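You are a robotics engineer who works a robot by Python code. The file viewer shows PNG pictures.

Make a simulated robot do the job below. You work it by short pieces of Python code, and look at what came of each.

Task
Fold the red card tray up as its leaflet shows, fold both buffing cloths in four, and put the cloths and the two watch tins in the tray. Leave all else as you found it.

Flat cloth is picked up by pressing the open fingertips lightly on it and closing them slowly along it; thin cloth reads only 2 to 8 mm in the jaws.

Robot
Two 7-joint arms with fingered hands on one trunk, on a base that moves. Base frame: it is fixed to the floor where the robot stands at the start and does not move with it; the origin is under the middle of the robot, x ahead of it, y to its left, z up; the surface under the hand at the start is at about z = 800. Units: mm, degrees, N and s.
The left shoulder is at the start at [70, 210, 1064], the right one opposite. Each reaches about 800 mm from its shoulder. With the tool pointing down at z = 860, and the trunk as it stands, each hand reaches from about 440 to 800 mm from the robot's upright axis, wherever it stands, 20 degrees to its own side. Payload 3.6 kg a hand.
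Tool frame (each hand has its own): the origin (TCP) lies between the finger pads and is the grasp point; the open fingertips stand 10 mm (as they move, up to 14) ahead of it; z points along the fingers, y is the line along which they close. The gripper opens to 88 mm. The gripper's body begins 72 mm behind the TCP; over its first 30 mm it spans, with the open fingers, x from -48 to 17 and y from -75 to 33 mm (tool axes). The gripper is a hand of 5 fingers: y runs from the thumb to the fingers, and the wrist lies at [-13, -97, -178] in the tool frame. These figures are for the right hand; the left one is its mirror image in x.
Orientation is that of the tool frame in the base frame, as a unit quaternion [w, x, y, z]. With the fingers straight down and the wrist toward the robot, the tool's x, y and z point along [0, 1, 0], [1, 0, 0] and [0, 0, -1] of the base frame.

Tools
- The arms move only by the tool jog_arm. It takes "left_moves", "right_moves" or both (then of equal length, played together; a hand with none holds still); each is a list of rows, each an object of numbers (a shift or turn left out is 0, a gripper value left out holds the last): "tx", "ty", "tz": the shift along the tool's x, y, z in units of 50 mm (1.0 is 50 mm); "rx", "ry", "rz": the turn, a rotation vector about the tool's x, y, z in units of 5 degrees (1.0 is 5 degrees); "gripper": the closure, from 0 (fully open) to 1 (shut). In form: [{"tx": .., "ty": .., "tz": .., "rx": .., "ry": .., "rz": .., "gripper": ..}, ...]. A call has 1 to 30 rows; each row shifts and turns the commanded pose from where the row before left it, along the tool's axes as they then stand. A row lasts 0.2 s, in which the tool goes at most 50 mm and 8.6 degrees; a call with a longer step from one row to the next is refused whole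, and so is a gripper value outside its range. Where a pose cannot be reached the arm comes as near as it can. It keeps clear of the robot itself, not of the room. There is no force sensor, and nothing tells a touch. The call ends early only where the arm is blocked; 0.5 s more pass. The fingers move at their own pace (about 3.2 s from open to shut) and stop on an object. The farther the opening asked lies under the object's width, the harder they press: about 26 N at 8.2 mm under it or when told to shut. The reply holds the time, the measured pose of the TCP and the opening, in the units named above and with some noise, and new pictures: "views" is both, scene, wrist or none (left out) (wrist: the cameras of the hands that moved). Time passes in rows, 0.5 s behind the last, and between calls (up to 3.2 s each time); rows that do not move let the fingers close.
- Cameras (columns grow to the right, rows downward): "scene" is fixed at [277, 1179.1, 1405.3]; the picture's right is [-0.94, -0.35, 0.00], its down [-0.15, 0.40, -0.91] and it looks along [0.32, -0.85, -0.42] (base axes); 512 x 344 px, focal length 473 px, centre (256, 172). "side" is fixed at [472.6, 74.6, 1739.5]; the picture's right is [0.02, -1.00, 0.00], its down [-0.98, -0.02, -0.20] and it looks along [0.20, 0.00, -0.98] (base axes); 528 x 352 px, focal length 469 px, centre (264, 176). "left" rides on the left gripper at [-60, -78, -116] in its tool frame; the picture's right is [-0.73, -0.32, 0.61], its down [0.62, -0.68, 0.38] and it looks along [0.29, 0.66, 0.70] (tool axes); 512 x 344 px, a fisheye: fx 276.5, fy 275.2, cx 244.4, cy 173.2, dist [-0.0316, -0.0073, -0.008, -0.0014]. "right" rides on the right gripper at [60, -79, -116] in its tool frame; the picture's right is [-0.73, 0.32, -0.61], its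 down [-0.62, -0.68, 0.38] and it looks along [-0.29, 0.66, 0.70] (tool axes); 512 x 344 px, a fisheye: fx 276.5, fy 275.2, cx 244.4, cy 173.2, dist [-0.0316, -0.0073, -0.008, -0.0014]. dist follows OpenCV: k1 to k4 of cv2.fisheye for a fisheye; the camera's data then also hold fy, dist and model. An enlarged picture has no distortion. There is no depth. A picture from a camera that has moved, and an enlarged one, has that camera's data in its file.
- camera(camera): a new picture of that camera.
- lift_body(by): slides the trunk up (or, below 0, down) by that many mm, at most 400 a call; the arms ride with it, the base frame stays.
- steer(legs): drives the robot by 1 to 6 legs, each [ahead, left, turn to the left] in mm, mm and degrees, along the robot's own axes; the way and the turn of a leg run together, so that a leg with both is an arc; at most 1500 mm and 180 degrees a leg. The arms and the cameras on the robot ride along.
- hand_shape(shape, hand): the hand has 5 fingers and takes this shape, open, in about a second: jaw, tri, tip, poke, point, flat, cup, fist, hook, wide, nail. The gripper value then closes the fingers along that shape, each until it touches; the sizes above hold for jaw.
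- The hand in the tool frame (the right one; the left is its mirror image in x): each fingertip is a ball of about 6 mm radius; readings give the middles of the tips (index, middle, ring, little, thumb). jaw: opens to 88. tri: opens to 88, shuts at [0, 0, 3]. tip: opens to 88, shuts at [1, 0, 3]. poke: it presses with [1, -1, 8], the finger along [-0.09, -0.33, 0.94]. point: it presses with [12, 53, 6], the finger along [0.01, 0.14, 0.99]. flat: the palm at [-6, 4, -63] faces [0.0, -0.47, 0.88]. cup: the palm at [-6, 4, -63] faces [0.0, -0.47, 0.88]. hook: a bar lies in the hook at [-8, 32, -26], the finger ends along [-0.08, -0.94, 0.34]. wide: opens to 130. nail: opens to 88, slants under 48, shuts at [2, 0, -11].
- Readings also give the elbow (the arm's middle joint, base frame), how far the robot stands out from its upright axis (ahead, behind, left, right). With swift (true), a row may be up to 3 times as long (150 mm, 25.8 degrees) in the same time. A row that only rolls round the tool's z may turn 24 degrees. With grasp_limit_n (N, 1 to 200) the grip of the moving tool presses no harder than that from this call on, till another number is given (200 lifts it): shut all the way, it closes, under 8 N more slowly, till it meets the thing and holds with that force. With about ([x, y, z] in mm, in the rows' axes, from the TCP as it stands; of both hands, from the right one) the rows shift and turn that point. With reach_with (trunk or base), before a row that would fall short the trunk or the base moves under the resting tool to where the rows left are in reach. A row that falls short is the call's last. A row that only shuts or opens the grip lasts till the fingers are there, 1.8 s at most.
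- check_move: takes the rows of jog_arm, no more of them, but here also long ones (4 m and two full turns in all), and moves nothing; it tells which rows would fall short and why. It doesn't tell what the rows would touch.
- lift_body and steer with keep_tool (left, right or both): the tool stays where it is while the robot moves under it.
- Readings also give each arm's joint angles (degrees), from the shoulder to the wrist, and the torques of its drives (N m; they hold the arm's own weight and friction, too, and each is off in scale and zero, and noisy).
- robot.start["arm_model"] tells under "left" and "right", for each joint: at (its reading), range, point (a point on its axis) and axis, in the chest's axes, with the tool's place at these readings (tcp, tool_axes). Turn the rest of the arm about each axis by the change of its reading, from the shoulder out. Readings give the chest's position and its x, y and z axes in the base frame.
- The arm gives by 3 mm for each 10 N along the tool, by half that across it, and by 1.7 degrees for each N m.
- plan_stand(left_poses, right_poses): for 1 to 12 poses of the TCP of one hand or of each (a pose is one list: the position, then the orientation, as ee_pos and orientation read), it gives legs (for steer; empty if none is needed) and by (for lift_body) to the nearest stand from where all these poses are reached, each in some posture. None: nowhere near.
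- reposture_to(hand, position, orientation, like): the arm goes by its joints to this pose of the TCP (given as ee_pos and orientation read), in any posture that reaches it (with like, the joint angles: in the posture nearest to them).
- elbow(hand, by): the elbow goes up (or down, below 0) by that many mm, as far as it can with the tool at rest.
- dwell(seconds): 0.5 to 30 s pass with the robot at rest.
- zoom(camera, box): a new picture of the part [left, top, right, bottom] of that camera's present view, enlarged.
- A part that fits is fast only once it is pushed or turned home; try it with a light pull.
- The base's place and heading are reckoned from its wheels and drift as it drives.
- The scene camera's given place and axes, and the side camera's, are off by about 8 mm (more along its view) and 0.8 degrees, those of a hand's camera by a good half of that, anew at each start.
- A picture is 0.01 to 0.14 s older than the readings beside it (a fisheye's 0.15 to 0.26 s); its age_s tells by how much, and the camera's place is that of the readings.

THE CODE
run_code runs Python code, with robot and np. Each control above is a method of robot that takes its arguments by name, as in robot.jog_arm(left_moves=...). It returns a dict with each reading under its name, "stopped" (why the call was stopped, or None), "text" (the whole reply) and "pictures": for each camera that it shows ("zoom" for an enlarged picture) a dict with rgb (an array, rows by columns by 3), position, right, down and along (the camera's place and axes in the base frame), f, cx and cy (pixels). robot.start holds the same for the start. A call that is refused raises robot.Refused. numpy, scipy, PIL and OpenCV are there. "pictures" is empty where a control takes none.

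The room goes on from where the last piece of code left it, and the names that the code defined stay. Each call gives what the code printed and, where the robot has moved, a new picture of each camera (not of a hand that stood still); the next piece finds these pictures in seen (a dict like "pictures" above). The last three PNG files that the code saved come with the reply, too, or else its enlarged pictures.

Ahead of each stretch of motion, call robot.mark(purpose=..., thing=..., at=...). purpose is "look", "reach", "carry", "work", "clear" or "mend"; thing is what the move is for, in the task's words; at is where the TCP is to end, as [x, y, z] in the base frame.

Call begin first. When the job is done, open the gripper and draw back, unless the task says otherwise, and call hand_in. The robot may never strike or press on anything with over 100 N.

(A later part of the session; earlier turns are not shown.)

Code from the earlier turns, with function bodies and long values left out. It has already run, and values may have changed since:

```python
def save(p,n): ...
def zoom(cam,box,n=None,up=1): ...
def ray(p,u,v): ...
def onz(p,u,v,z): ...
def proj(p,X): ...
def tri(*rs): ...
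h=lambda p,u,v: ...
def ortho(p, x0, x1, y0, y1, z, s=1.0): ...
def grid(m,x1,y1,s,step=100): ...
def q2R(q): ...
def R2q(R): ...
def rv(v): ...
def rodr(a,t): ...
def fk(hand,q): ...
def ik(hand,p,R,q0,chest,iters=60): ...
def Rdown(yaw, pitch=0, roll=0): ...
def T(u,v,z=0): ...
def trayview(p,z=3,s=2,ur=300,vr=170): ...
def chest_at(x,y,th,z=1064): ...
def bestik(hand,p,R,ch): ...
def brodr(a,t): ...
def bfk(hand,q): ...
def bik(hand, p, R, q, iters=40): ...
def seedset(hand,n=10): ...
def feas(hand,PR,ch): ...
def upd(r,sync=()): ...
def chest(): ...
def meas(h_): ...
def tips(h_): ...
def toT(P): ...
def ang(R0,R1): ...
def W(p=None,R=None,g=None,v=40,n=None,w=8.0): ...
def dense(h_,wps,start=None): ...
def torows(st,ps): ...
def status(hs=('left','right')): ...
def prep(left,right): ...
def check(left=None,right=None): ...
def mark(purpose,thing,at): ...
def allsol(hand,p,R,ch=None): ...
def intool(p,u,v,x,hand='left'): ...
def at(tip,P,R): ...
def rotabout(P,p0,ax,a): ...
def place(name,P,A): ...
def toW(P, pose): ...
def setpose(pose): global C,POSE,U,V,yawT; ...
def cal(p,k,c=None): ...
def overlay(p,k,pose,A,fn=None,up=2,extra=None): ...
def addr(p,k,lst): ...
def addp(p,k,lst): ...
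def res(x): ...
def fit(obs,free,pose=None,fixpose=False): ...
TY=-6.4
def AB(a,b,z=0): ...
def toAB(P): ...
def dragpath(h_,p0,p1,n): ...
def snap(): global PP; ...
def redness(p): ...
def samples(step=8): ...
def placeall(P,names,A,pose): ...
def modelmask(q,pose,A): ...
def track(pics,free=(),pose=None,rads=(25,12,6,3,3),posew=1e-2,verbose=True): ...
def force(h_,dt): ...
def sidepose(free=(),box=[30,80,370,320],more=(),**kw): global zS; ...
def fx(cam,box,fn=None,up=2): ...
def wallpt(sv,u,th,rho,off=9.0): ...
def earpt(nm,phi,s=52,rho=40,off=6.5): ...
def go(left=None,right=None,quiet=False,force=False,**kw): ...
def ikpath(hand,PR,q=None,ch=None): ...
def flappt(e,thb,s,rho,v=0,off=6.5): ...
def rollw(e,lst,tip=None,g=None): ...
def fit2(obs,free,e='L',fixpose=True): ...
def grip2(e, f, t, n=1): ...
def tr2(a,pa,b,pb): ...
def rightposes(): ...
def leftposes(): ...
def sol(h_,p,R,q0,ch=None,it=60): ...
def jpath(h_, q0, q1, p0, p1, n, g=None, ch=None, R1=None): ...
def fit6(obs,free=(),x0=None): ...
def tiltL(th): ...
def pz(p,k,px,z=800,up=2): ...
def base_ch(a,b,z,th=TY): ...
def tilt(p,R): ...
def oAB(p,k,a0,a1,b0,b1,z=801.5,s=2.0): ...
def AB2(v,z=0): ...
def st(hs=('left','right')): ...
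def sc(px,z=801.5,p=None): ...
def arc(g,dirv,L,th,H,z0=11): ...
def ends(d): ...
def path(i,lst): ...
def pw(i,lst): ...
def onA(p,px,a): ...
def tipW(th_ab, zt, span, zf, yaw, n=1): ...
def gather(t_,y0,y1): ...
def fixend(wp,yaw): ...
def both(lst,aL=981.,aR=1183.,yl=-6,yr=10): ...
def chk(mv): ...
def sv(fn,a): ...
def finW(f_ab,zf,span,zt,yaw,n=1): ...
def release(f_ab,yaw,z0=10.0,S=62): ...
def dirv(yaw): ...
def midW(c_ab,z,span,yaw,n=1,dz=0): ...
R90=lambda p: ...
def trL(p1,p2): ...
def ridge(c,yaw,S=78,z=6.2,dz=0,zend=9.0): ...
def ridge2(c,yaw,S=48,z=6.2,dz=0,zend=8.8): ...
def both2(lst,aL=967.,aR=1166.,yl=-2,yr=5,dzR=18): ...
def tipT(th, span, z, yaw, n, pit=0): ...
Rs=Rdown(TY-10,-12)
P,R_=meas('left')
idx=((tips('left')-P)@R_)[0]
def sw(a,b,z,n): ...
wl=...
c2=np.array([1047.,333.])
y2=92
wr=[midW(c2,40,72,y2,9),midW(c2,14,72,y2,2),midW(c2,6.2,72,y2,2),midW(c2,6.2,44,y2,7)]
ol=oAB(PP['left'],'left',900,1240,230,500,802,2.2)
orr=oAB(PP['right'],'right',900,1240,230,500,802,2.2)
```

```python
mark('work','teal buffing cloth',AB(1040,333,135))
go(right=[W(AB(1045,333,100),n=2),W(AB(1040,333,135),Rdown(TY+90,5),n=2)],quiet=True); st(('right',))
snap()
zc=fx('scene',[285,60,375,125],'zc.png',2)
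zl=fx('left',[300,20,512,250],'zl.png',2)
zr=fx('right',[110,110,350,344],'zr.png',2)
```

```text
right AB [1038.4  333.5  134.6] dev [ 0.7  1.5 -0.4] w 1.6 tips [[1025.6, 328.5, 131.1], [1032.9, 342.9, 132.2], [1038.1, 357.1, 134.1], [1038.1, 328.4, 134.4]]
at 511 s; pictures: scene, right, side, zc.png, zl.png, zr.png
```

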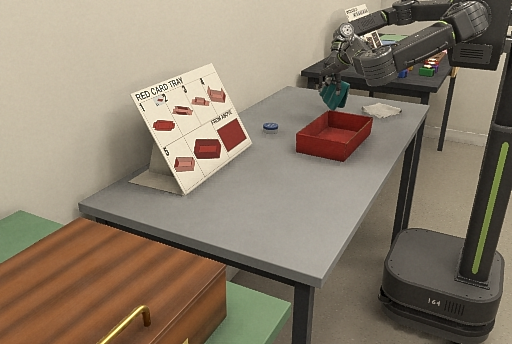

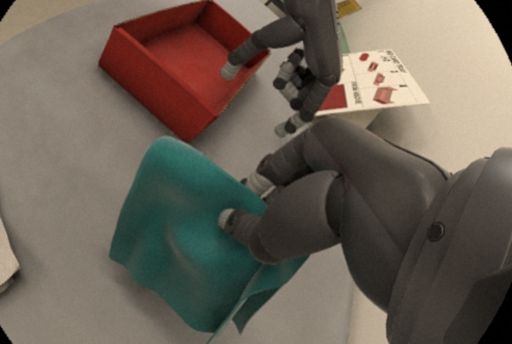

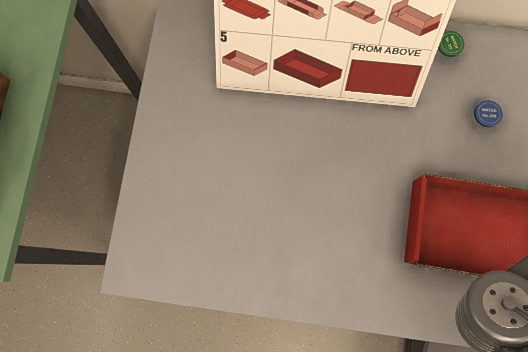

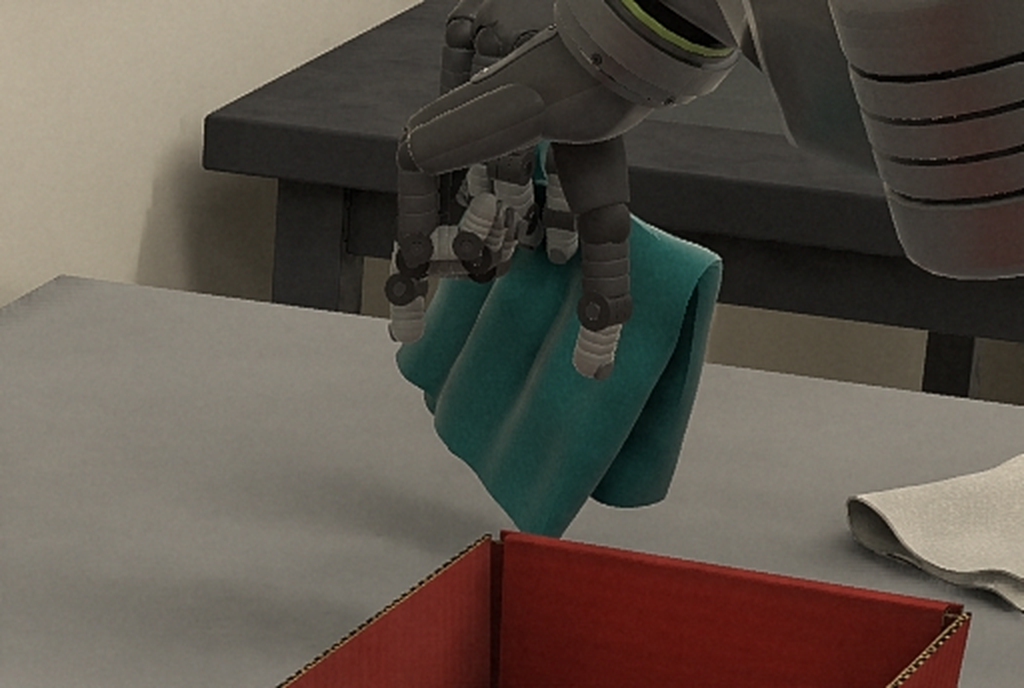

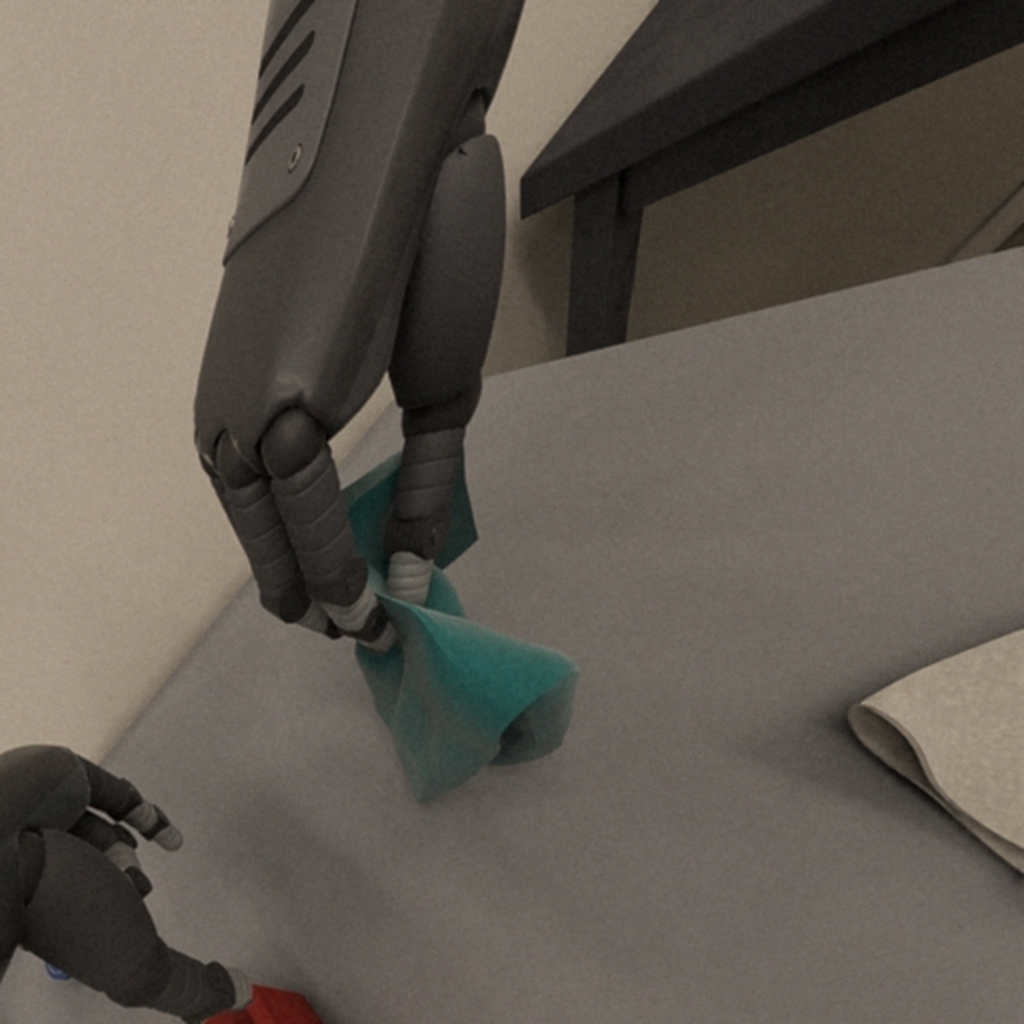

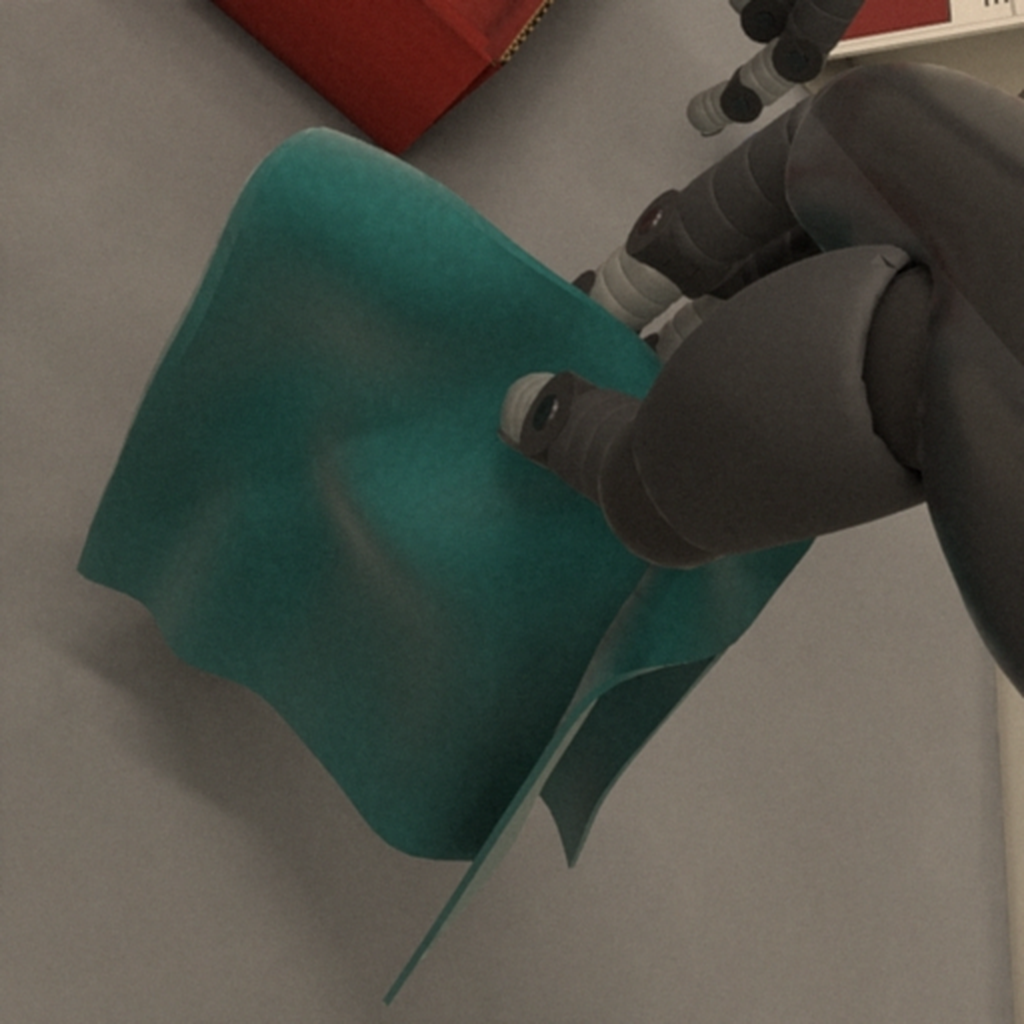

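```python
def T2(a,pa,b,pb):
    X,e=tr2(a,pa,b,pb); return toAB(X).round(0).tolist(),round(float(e[0]),1)
Lc,Rc,Sc=(zl,'left'),(zr,'right'),(zc,'scene')
print('top near',T2(Lc,(578,672),Sc,(720,262)))
print('right spine corner',T2(Rc,(80,570),Sc,(665,500)))
print('left spine corner',T2(Lc,(423,803),Sc,(547,555)))
print('flap corner',T2(Rc,(388,1003),Lc,(478,538)))
for z in (40,60,80,100): print(z,toAB(pz(zr,'right',(572,867),800+z)).round(0), toAB(pz(zr,'right',(388,1003),800+z)).round(0))
print(onA(zc,(397,355),1010),onA(zc,(435,415),1010))
```

```text
top near ([1030.0, 271.0, 130.0], 2.4)
right spine corner ([1061.0, 294.0, 28.0], 1.3)
left spine corner ([1011.0, 325.0, 15.0], 0.4)
flap corner ([1110.0, 365.0, 88.0], 0.2)
40 [1067.  427.   40.] [1105.  391.   40.]
60 [1073.  413.   60.] [1107.  380.   60.]
80 [1079.  398.   80.] [1109.  369.   80.]
100 [1084.  383.  100.] [1111.  358.  100.]
[1010.   386.5   84.7] [1010.   369.7   63.6]
at 511 s; pictures: none, as the robot has not moved
```

```python
Rr=lambda p,ro: Rdown(TY+90,p,ro)
wr=[W(AB(1150,325,132),Rr(-24,15),n=5),W(AB(1120,325,104),Rr(-27,15),n=2),W(AB(1070,325,68),Rr(-28,12),n=3),W(AB(1020,325,40),Rr(-28,6),n=3),W(AB(975,325,22),Rr(-28,0),n=3)]
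wl=[W(AB(790,330,160),Rdown(TY-15,0),n=8)]
print(chk(dict(left=wl,right=wr)))
mark('work','teal buffing cloth',AB(975,325,22))
go(left=wl,right=wr,quiet=True); st()
snap()
zc=fx('scene',[290,80,365,130],'zc.png',2)
zr=fx('right',[60,110,350,344],'zr.png',2)
ol=oAB(PP['left'],'left',900,1240,230,500,804,2.2); orr=oAB(PP['right'],'right',900,1240,230,500,804,2.2)
sv('o.png',np.hstack([ol,orr]))
```

```text
16 rows: every row is in reach
left AB [790.  330.7 159.3] dev [ 0.7 -0.  -0.7] w 62.3 tips [[799.3, 365.4, 156.0], [781.9, 329.8, 198.5], [767.8, 330.2, 206.5], [779.7, 295.2, 156.7]]
right AB [974.  325.8  21.2] dev [ 0.9  1.  -0.8] w 1.2 tips [[965.2, 320.7, 11.3], [970.6, 335.2, 16.2], [973.9, 349.4, 20.6], [974.9, 320.2, 20.9]]
at 515 s; pictures: scene, right, left, side, zc.png, zr.png, o.png
```

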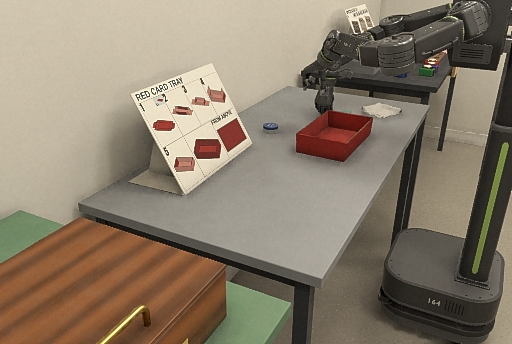

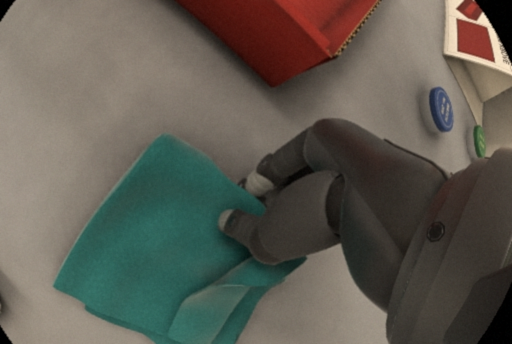

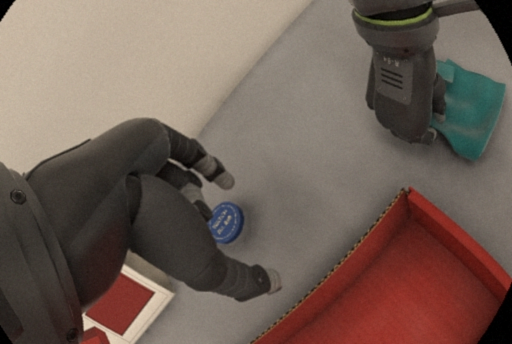

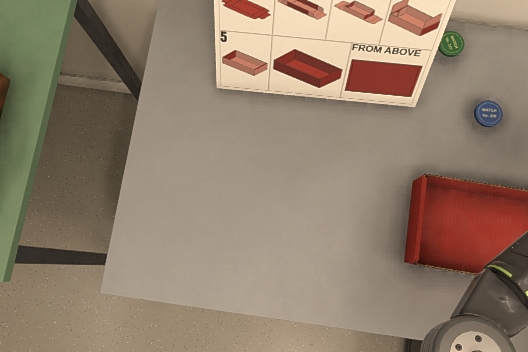

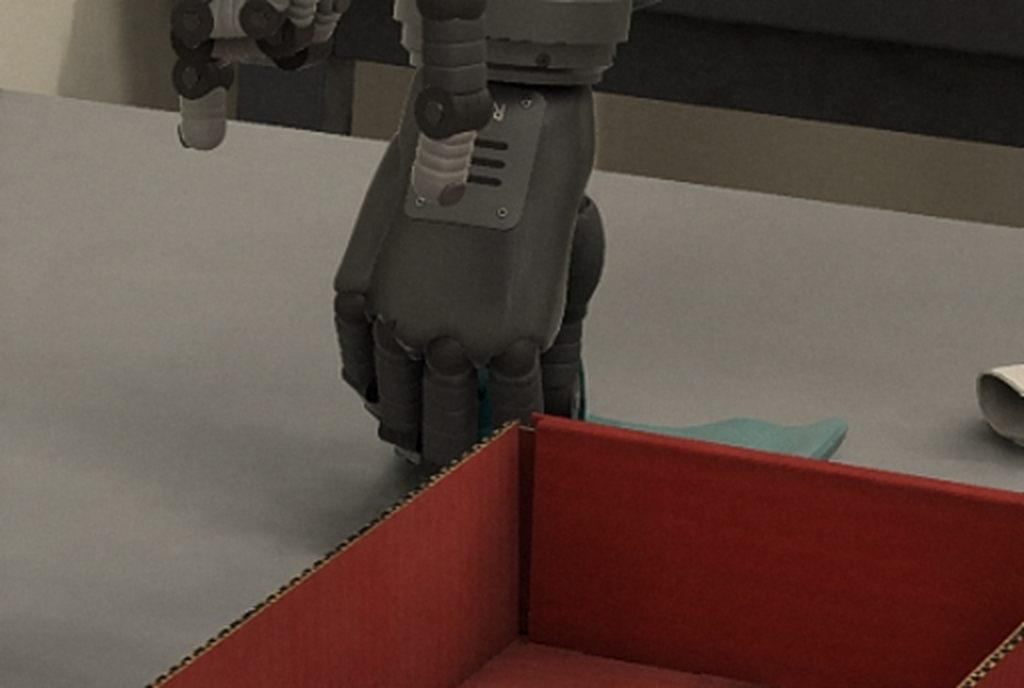

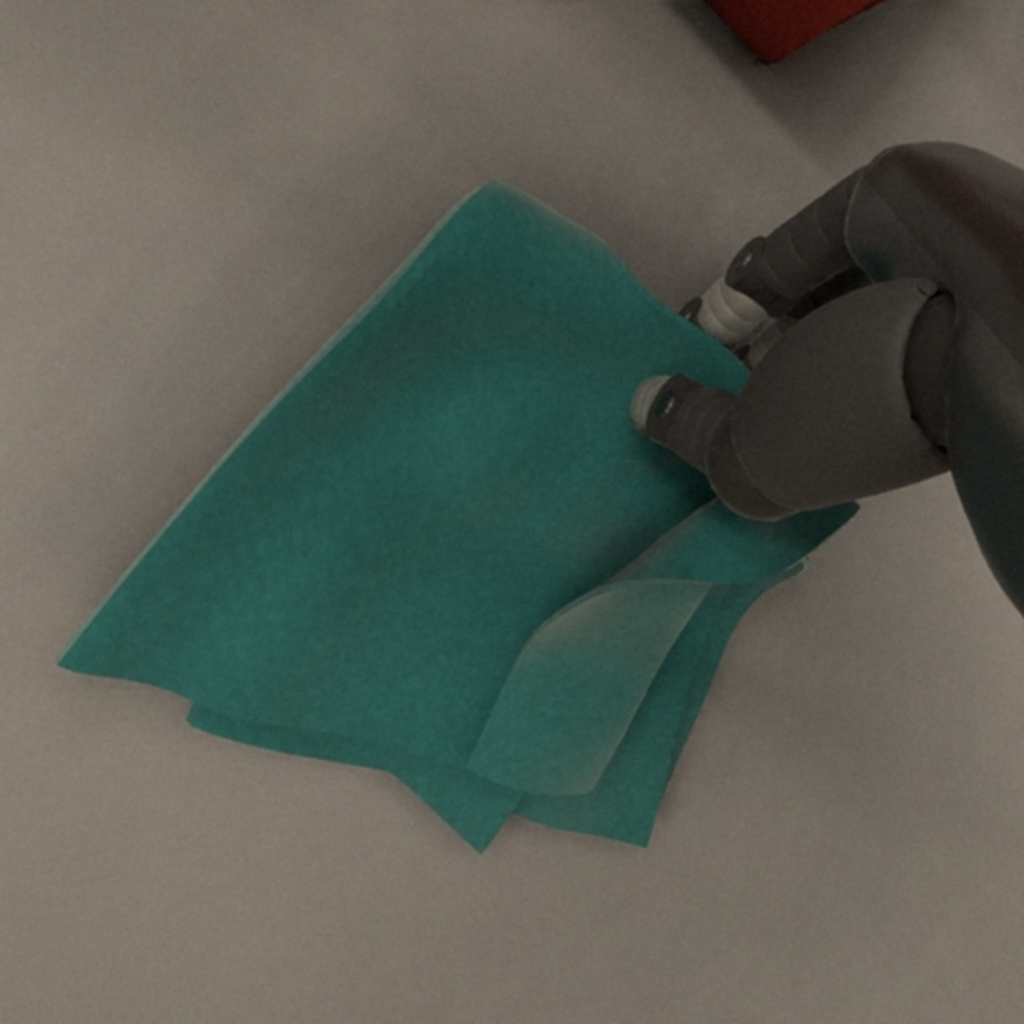

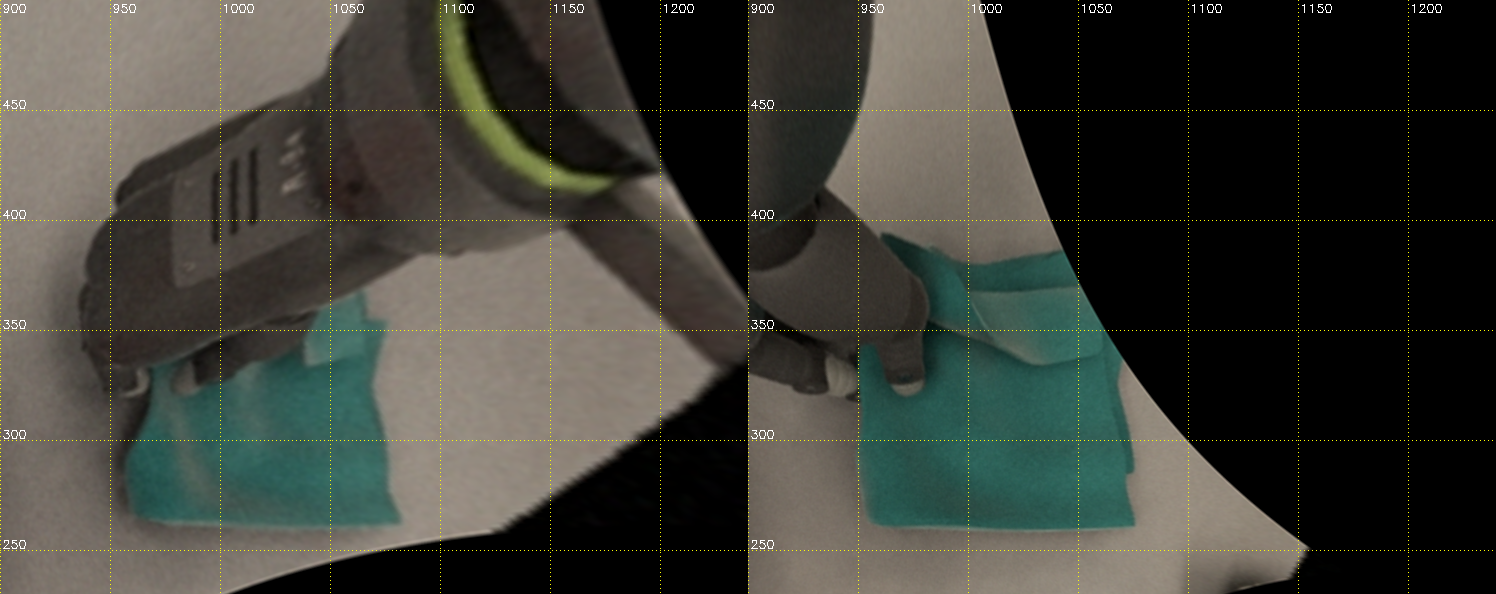

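```python
wr=[W(AB(972,325,24),Rr(-20,0),g=0.85,n=3),W(AB(970,325,30),Rr(-14,0),g=0.62,n=4),W(n=1),W(AB(965,325,70),Rr(-8,0),n=2),W(AB(1040,315,95),Rdown(TY+15,0),n=9)]
print(chk(dict(right=wr)))
mark('clear','teal buffing cloth',AB(1040,315,95))
go(right=wr,quiet=True); st(('right',))
snap()
zc=fx('scene',[290,80,365,130],'zc.png',2)
zl=fx('left',[400,20,512,170],'zl.png',2)
ol=oAB(PP['left'],'left',900,1140,220,460,804,3); orr=oAB(PP['right'],'right',900,1140,220,460,804,3)
sv('o.png',np.hstack([ol,orr]))
```

```text
20 rows: every row is in reach
right AB [1039.4  315.2   94.8] dev [ 0.3  0.5 -0.2] w 32.5 tips [[1029.3, 335.4, 91.3], [1042.4, 339.1, 91.7], [1056.1, 343.5, 94.6], [1045.7, 292.4, 92.8]]
at 520 s; pictures: scene, right, side, zc.png, zl.png, o.png
```

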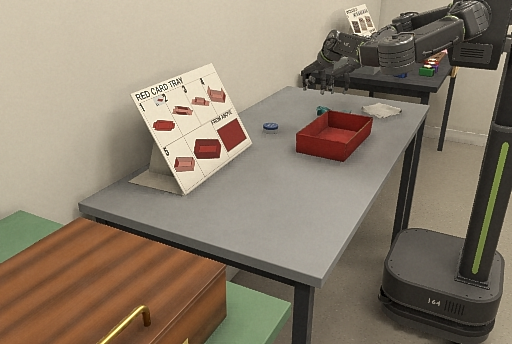

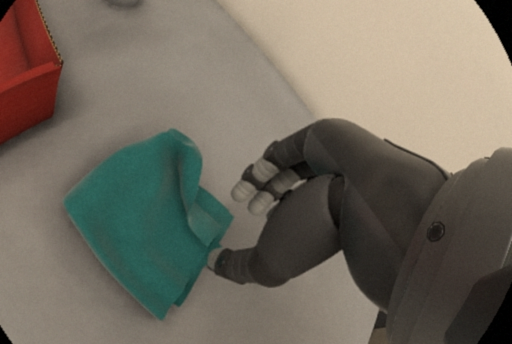

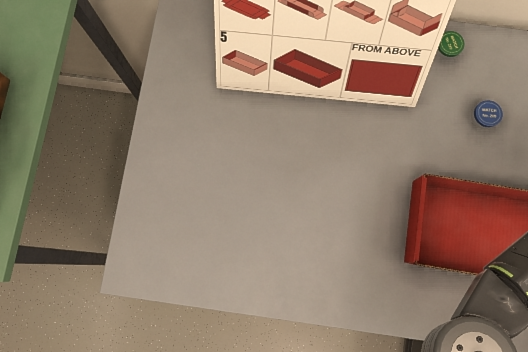

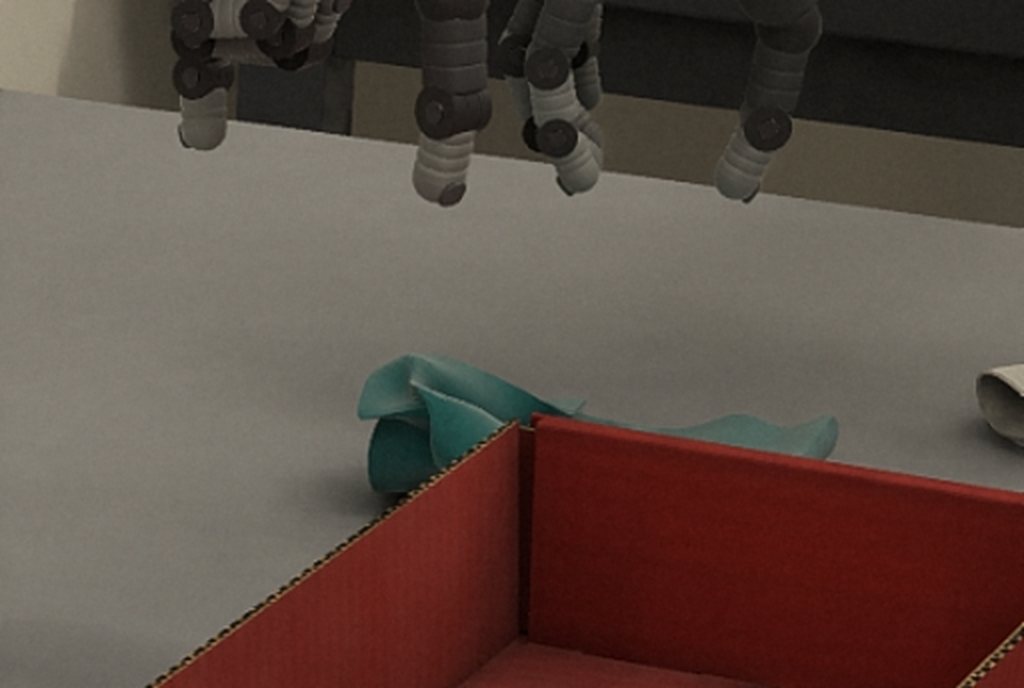

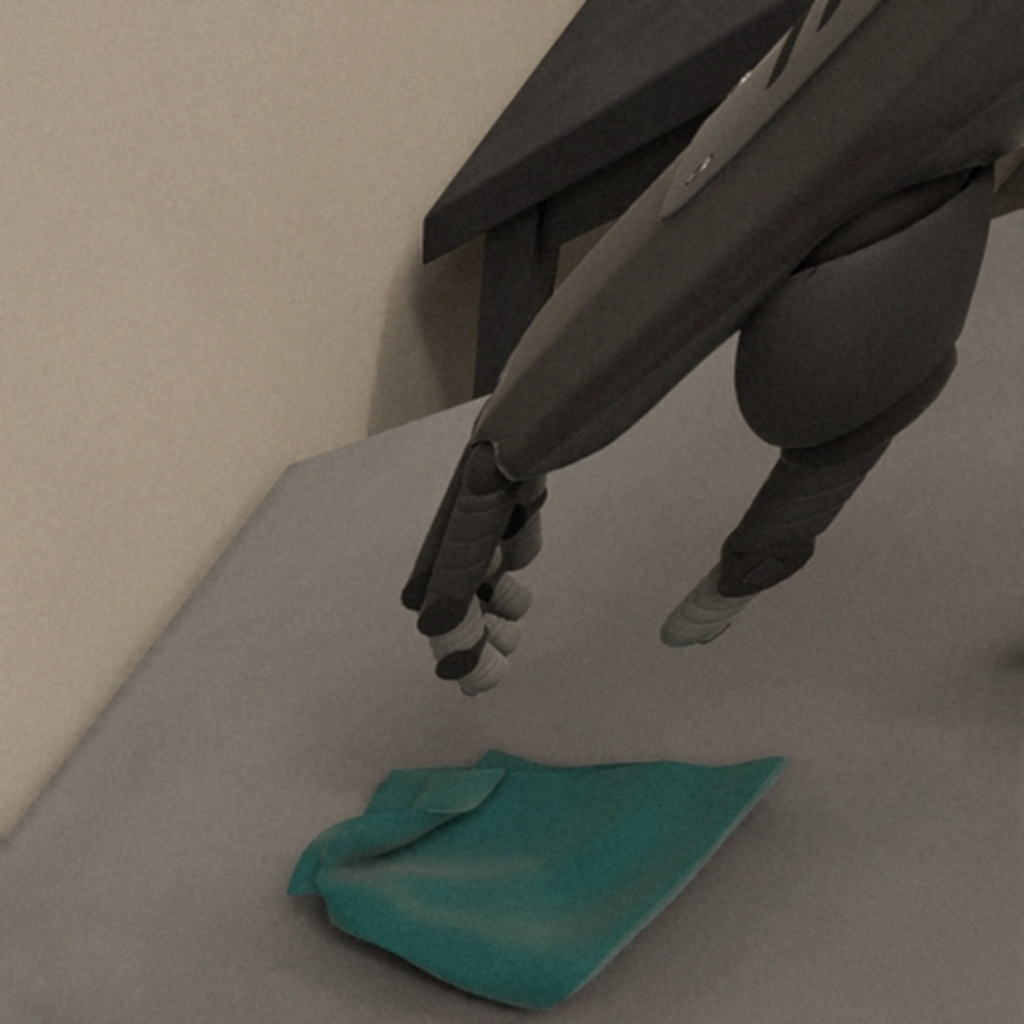

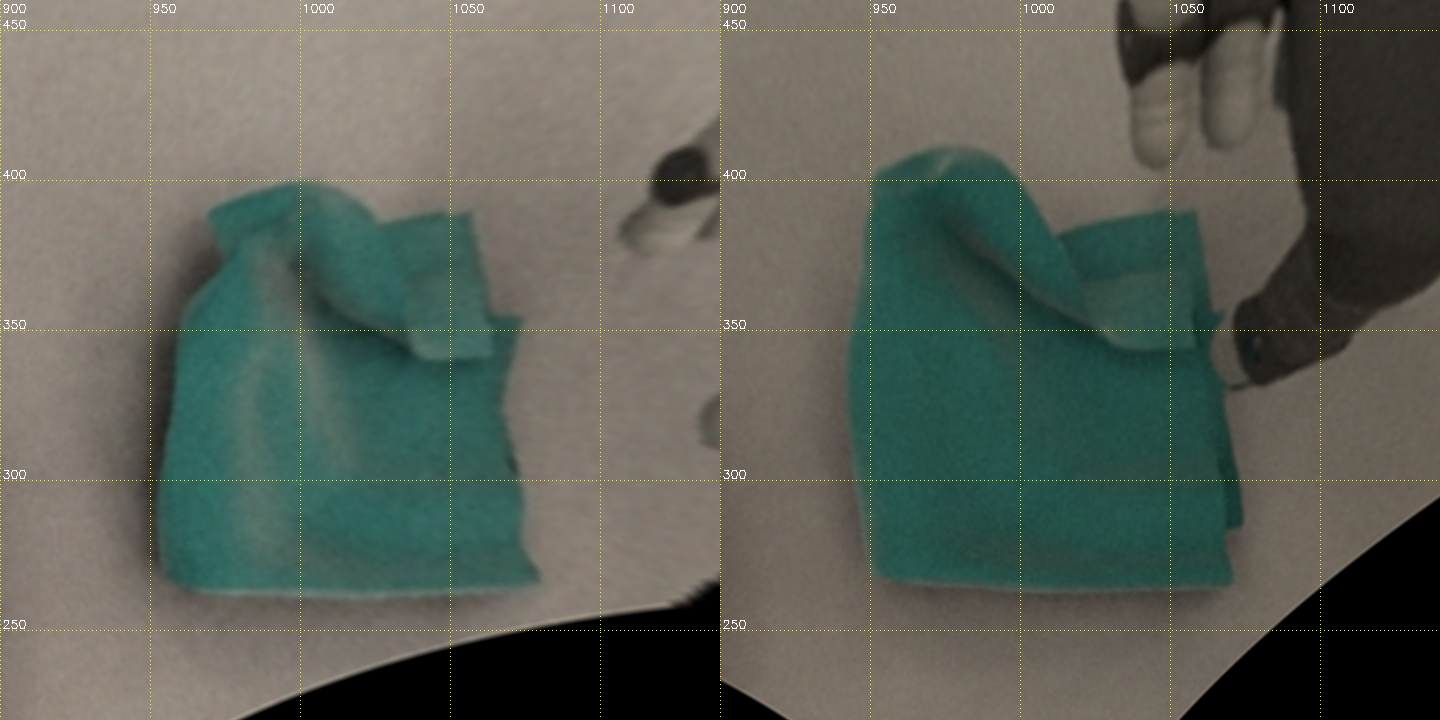

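```python
zr=fx('right',[140,115,250,255],'zr.png',2)
Lc,Rc,Sc=(zl,'left'),(zr,'right'),(zc,'scene')
print('flap corner',T2(Lc,(503,770),Sc,(585,402)))
print('tall',T2(Lc,(320,872),Sc,(412,381)),T2(Lc,(289,893),Sc,(360,417)))
```

```text
flap corner ([1054.0, 340.0, 14.0], 1.4)
tall ([966.0, 364.0, 41.0], 1.6) ([956.0, 376.0, 31.0], 1.9)
at 520 s; pictures: zr.png
```

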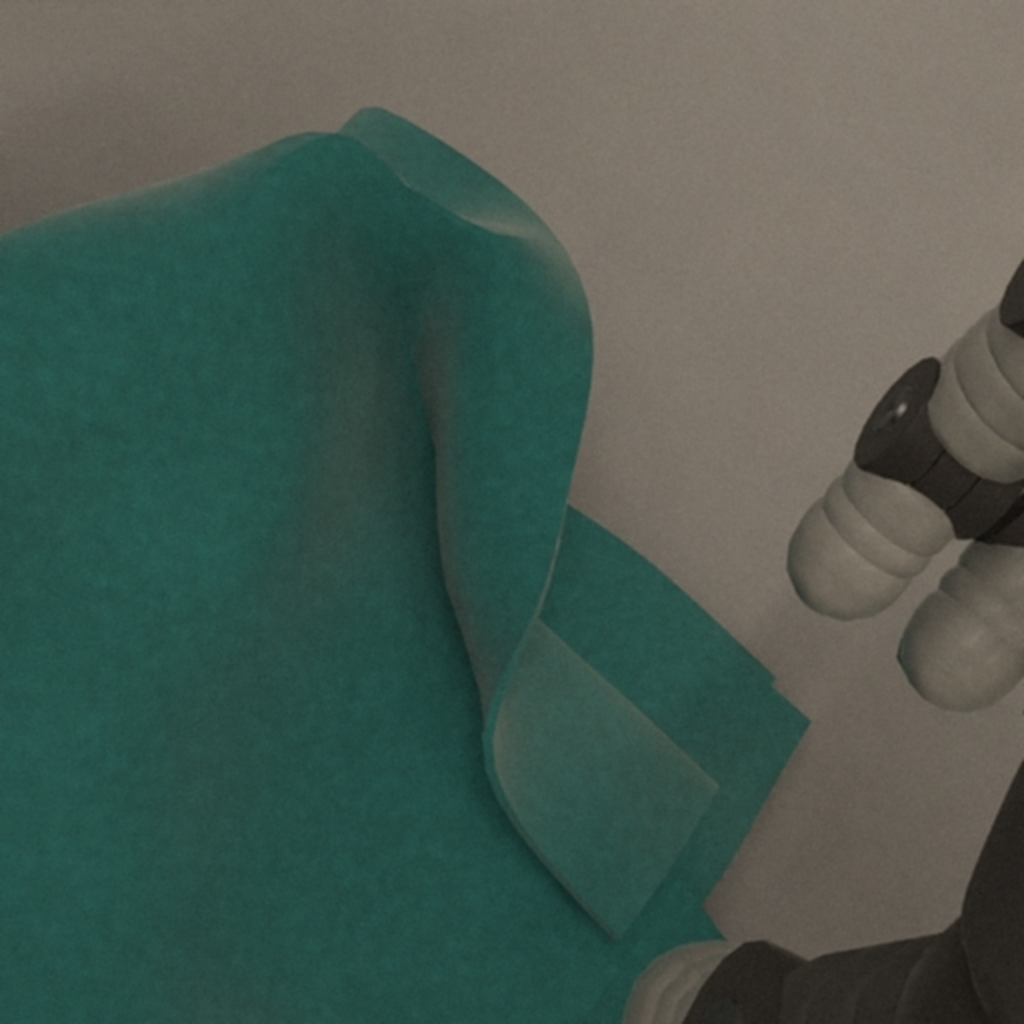

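```python
Rs=Rdown(TY+5,26); P,R_=meas('right'); thb=((tips('right')-P)@R_)[4]; print(thb)
def sw(a,b,z,n): return W(at(thb,AB(a,b,z),Rs),Rs,n=n)
wr=[sw(1042,316,30,4),sw(1042,324,13.5,2),sw(1042,365,13,4),sw(1043,408,13,4),sw(1043,415,45,2),W(AB(1040,330,110),Rdown(TY+15,0),n=4)]
print(chk(dict(right=wr)))
mark('work','teal buffing cloth',wr[3]['p'])
go(right=wr,quiet=True); st(('right',))
snap()
zc=fx('scene',[290,80,365,130],'zc.png',2)
zl=fx('left',[400,20,512,170],'zl.png',2)
ol=oAB(PP['left'],'left',900,1140,220,460,804,3); orr=oAB(PP['right'],'right',900,1140,220,460,804,3)
sv('o.png',np.hstack([ol,orr]))
```

```text
[ -0.3 -23.7   1.9]
20 rows: every row is in reach
right AB [1039.8  330.3  109.5] dev [ 0.3  0.2 -0.5] w 34.4 tips [[1029.5, 350.4, 106.0], [1041.9, 354.8, 106.6], [1056.3, 358.6, 109.4], [1046.4, 306.9, 107.3]]
at 524 s; pictures: scene, right, side, zc.png, zl.png, o.png
```

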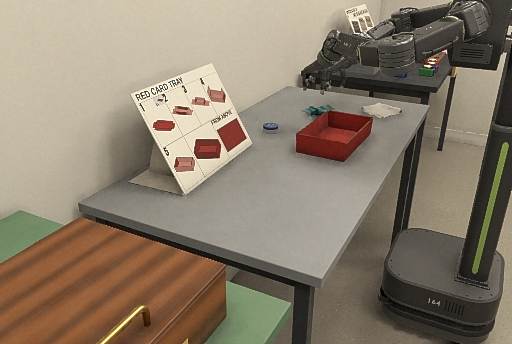

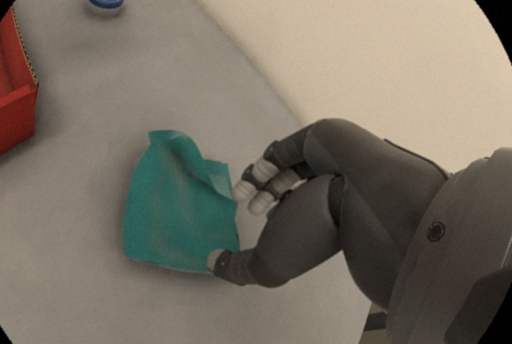

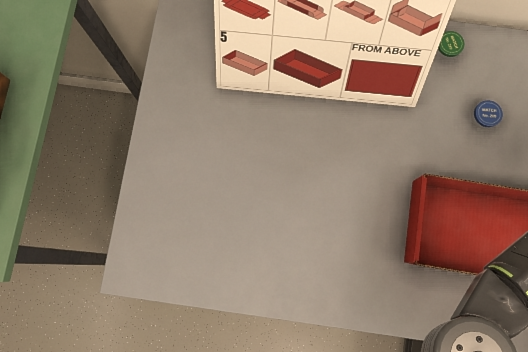

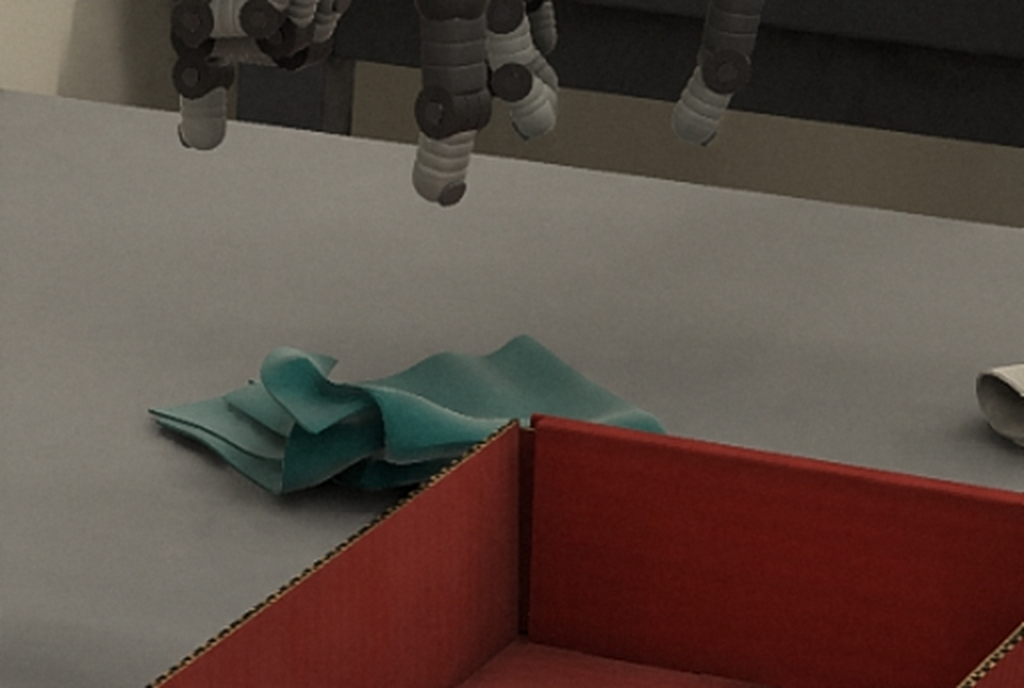

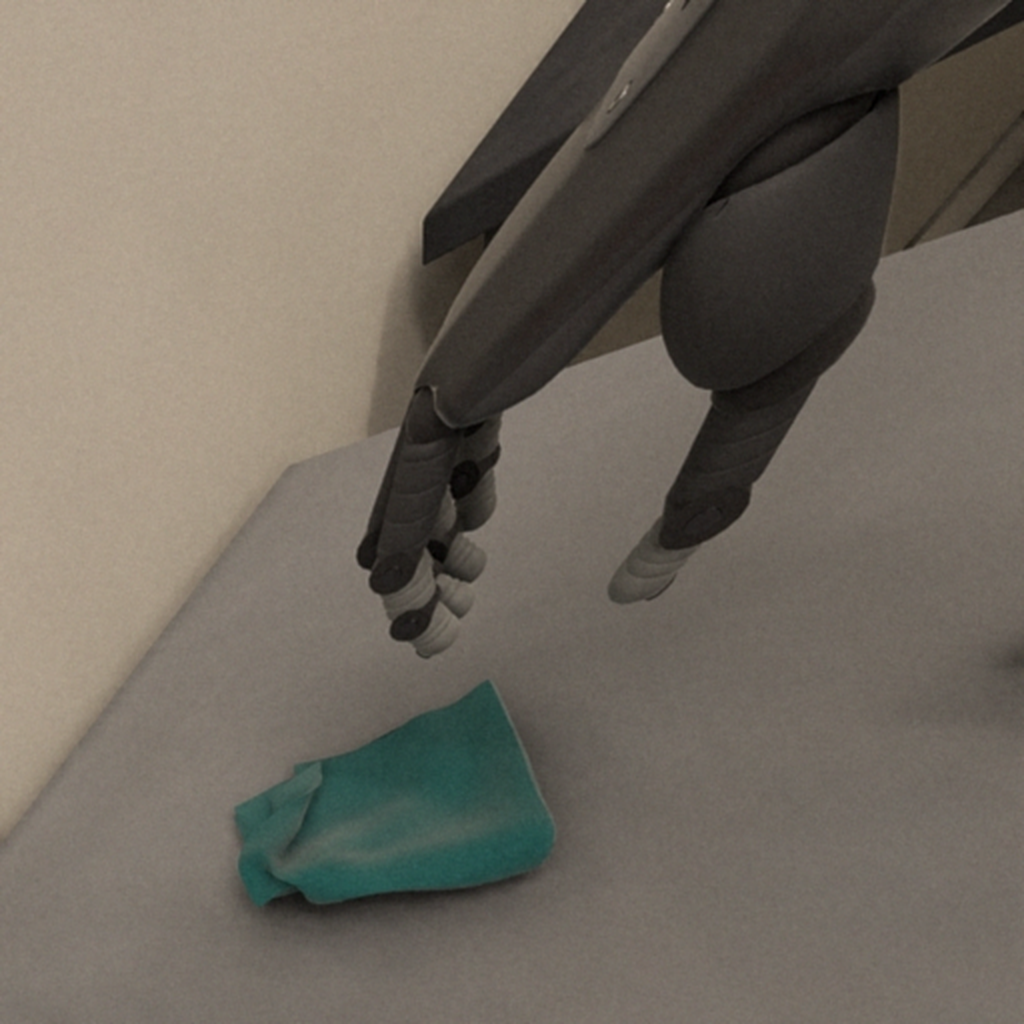

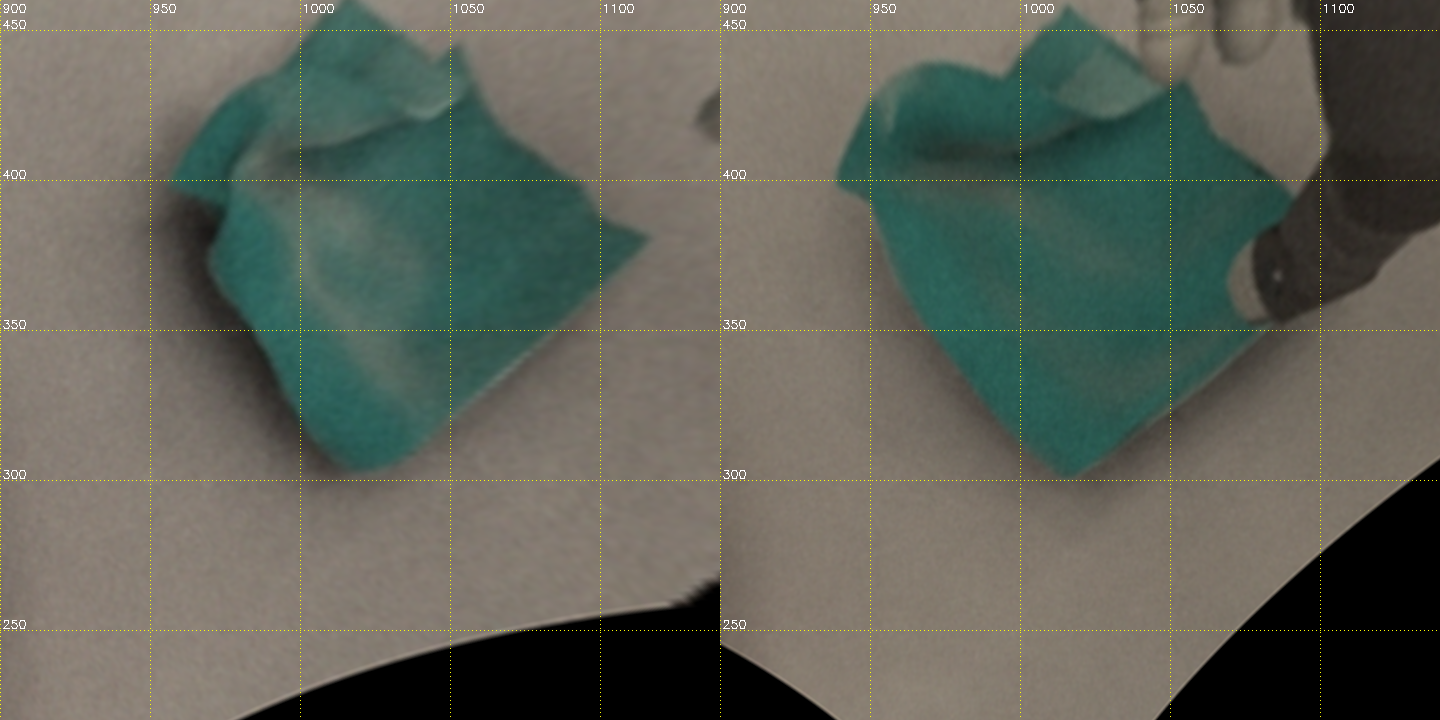

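```python
zc=fx('scene',[298,98,334,122],'zc.png',2)
zr=fx('right',[125,115,255,245],'zr.png',2)
zl=fx('left',[415,60,475,130],'zl.png',2)
```

```text
at 524 s; pictures: zc.png, zr.png, zl.png
```

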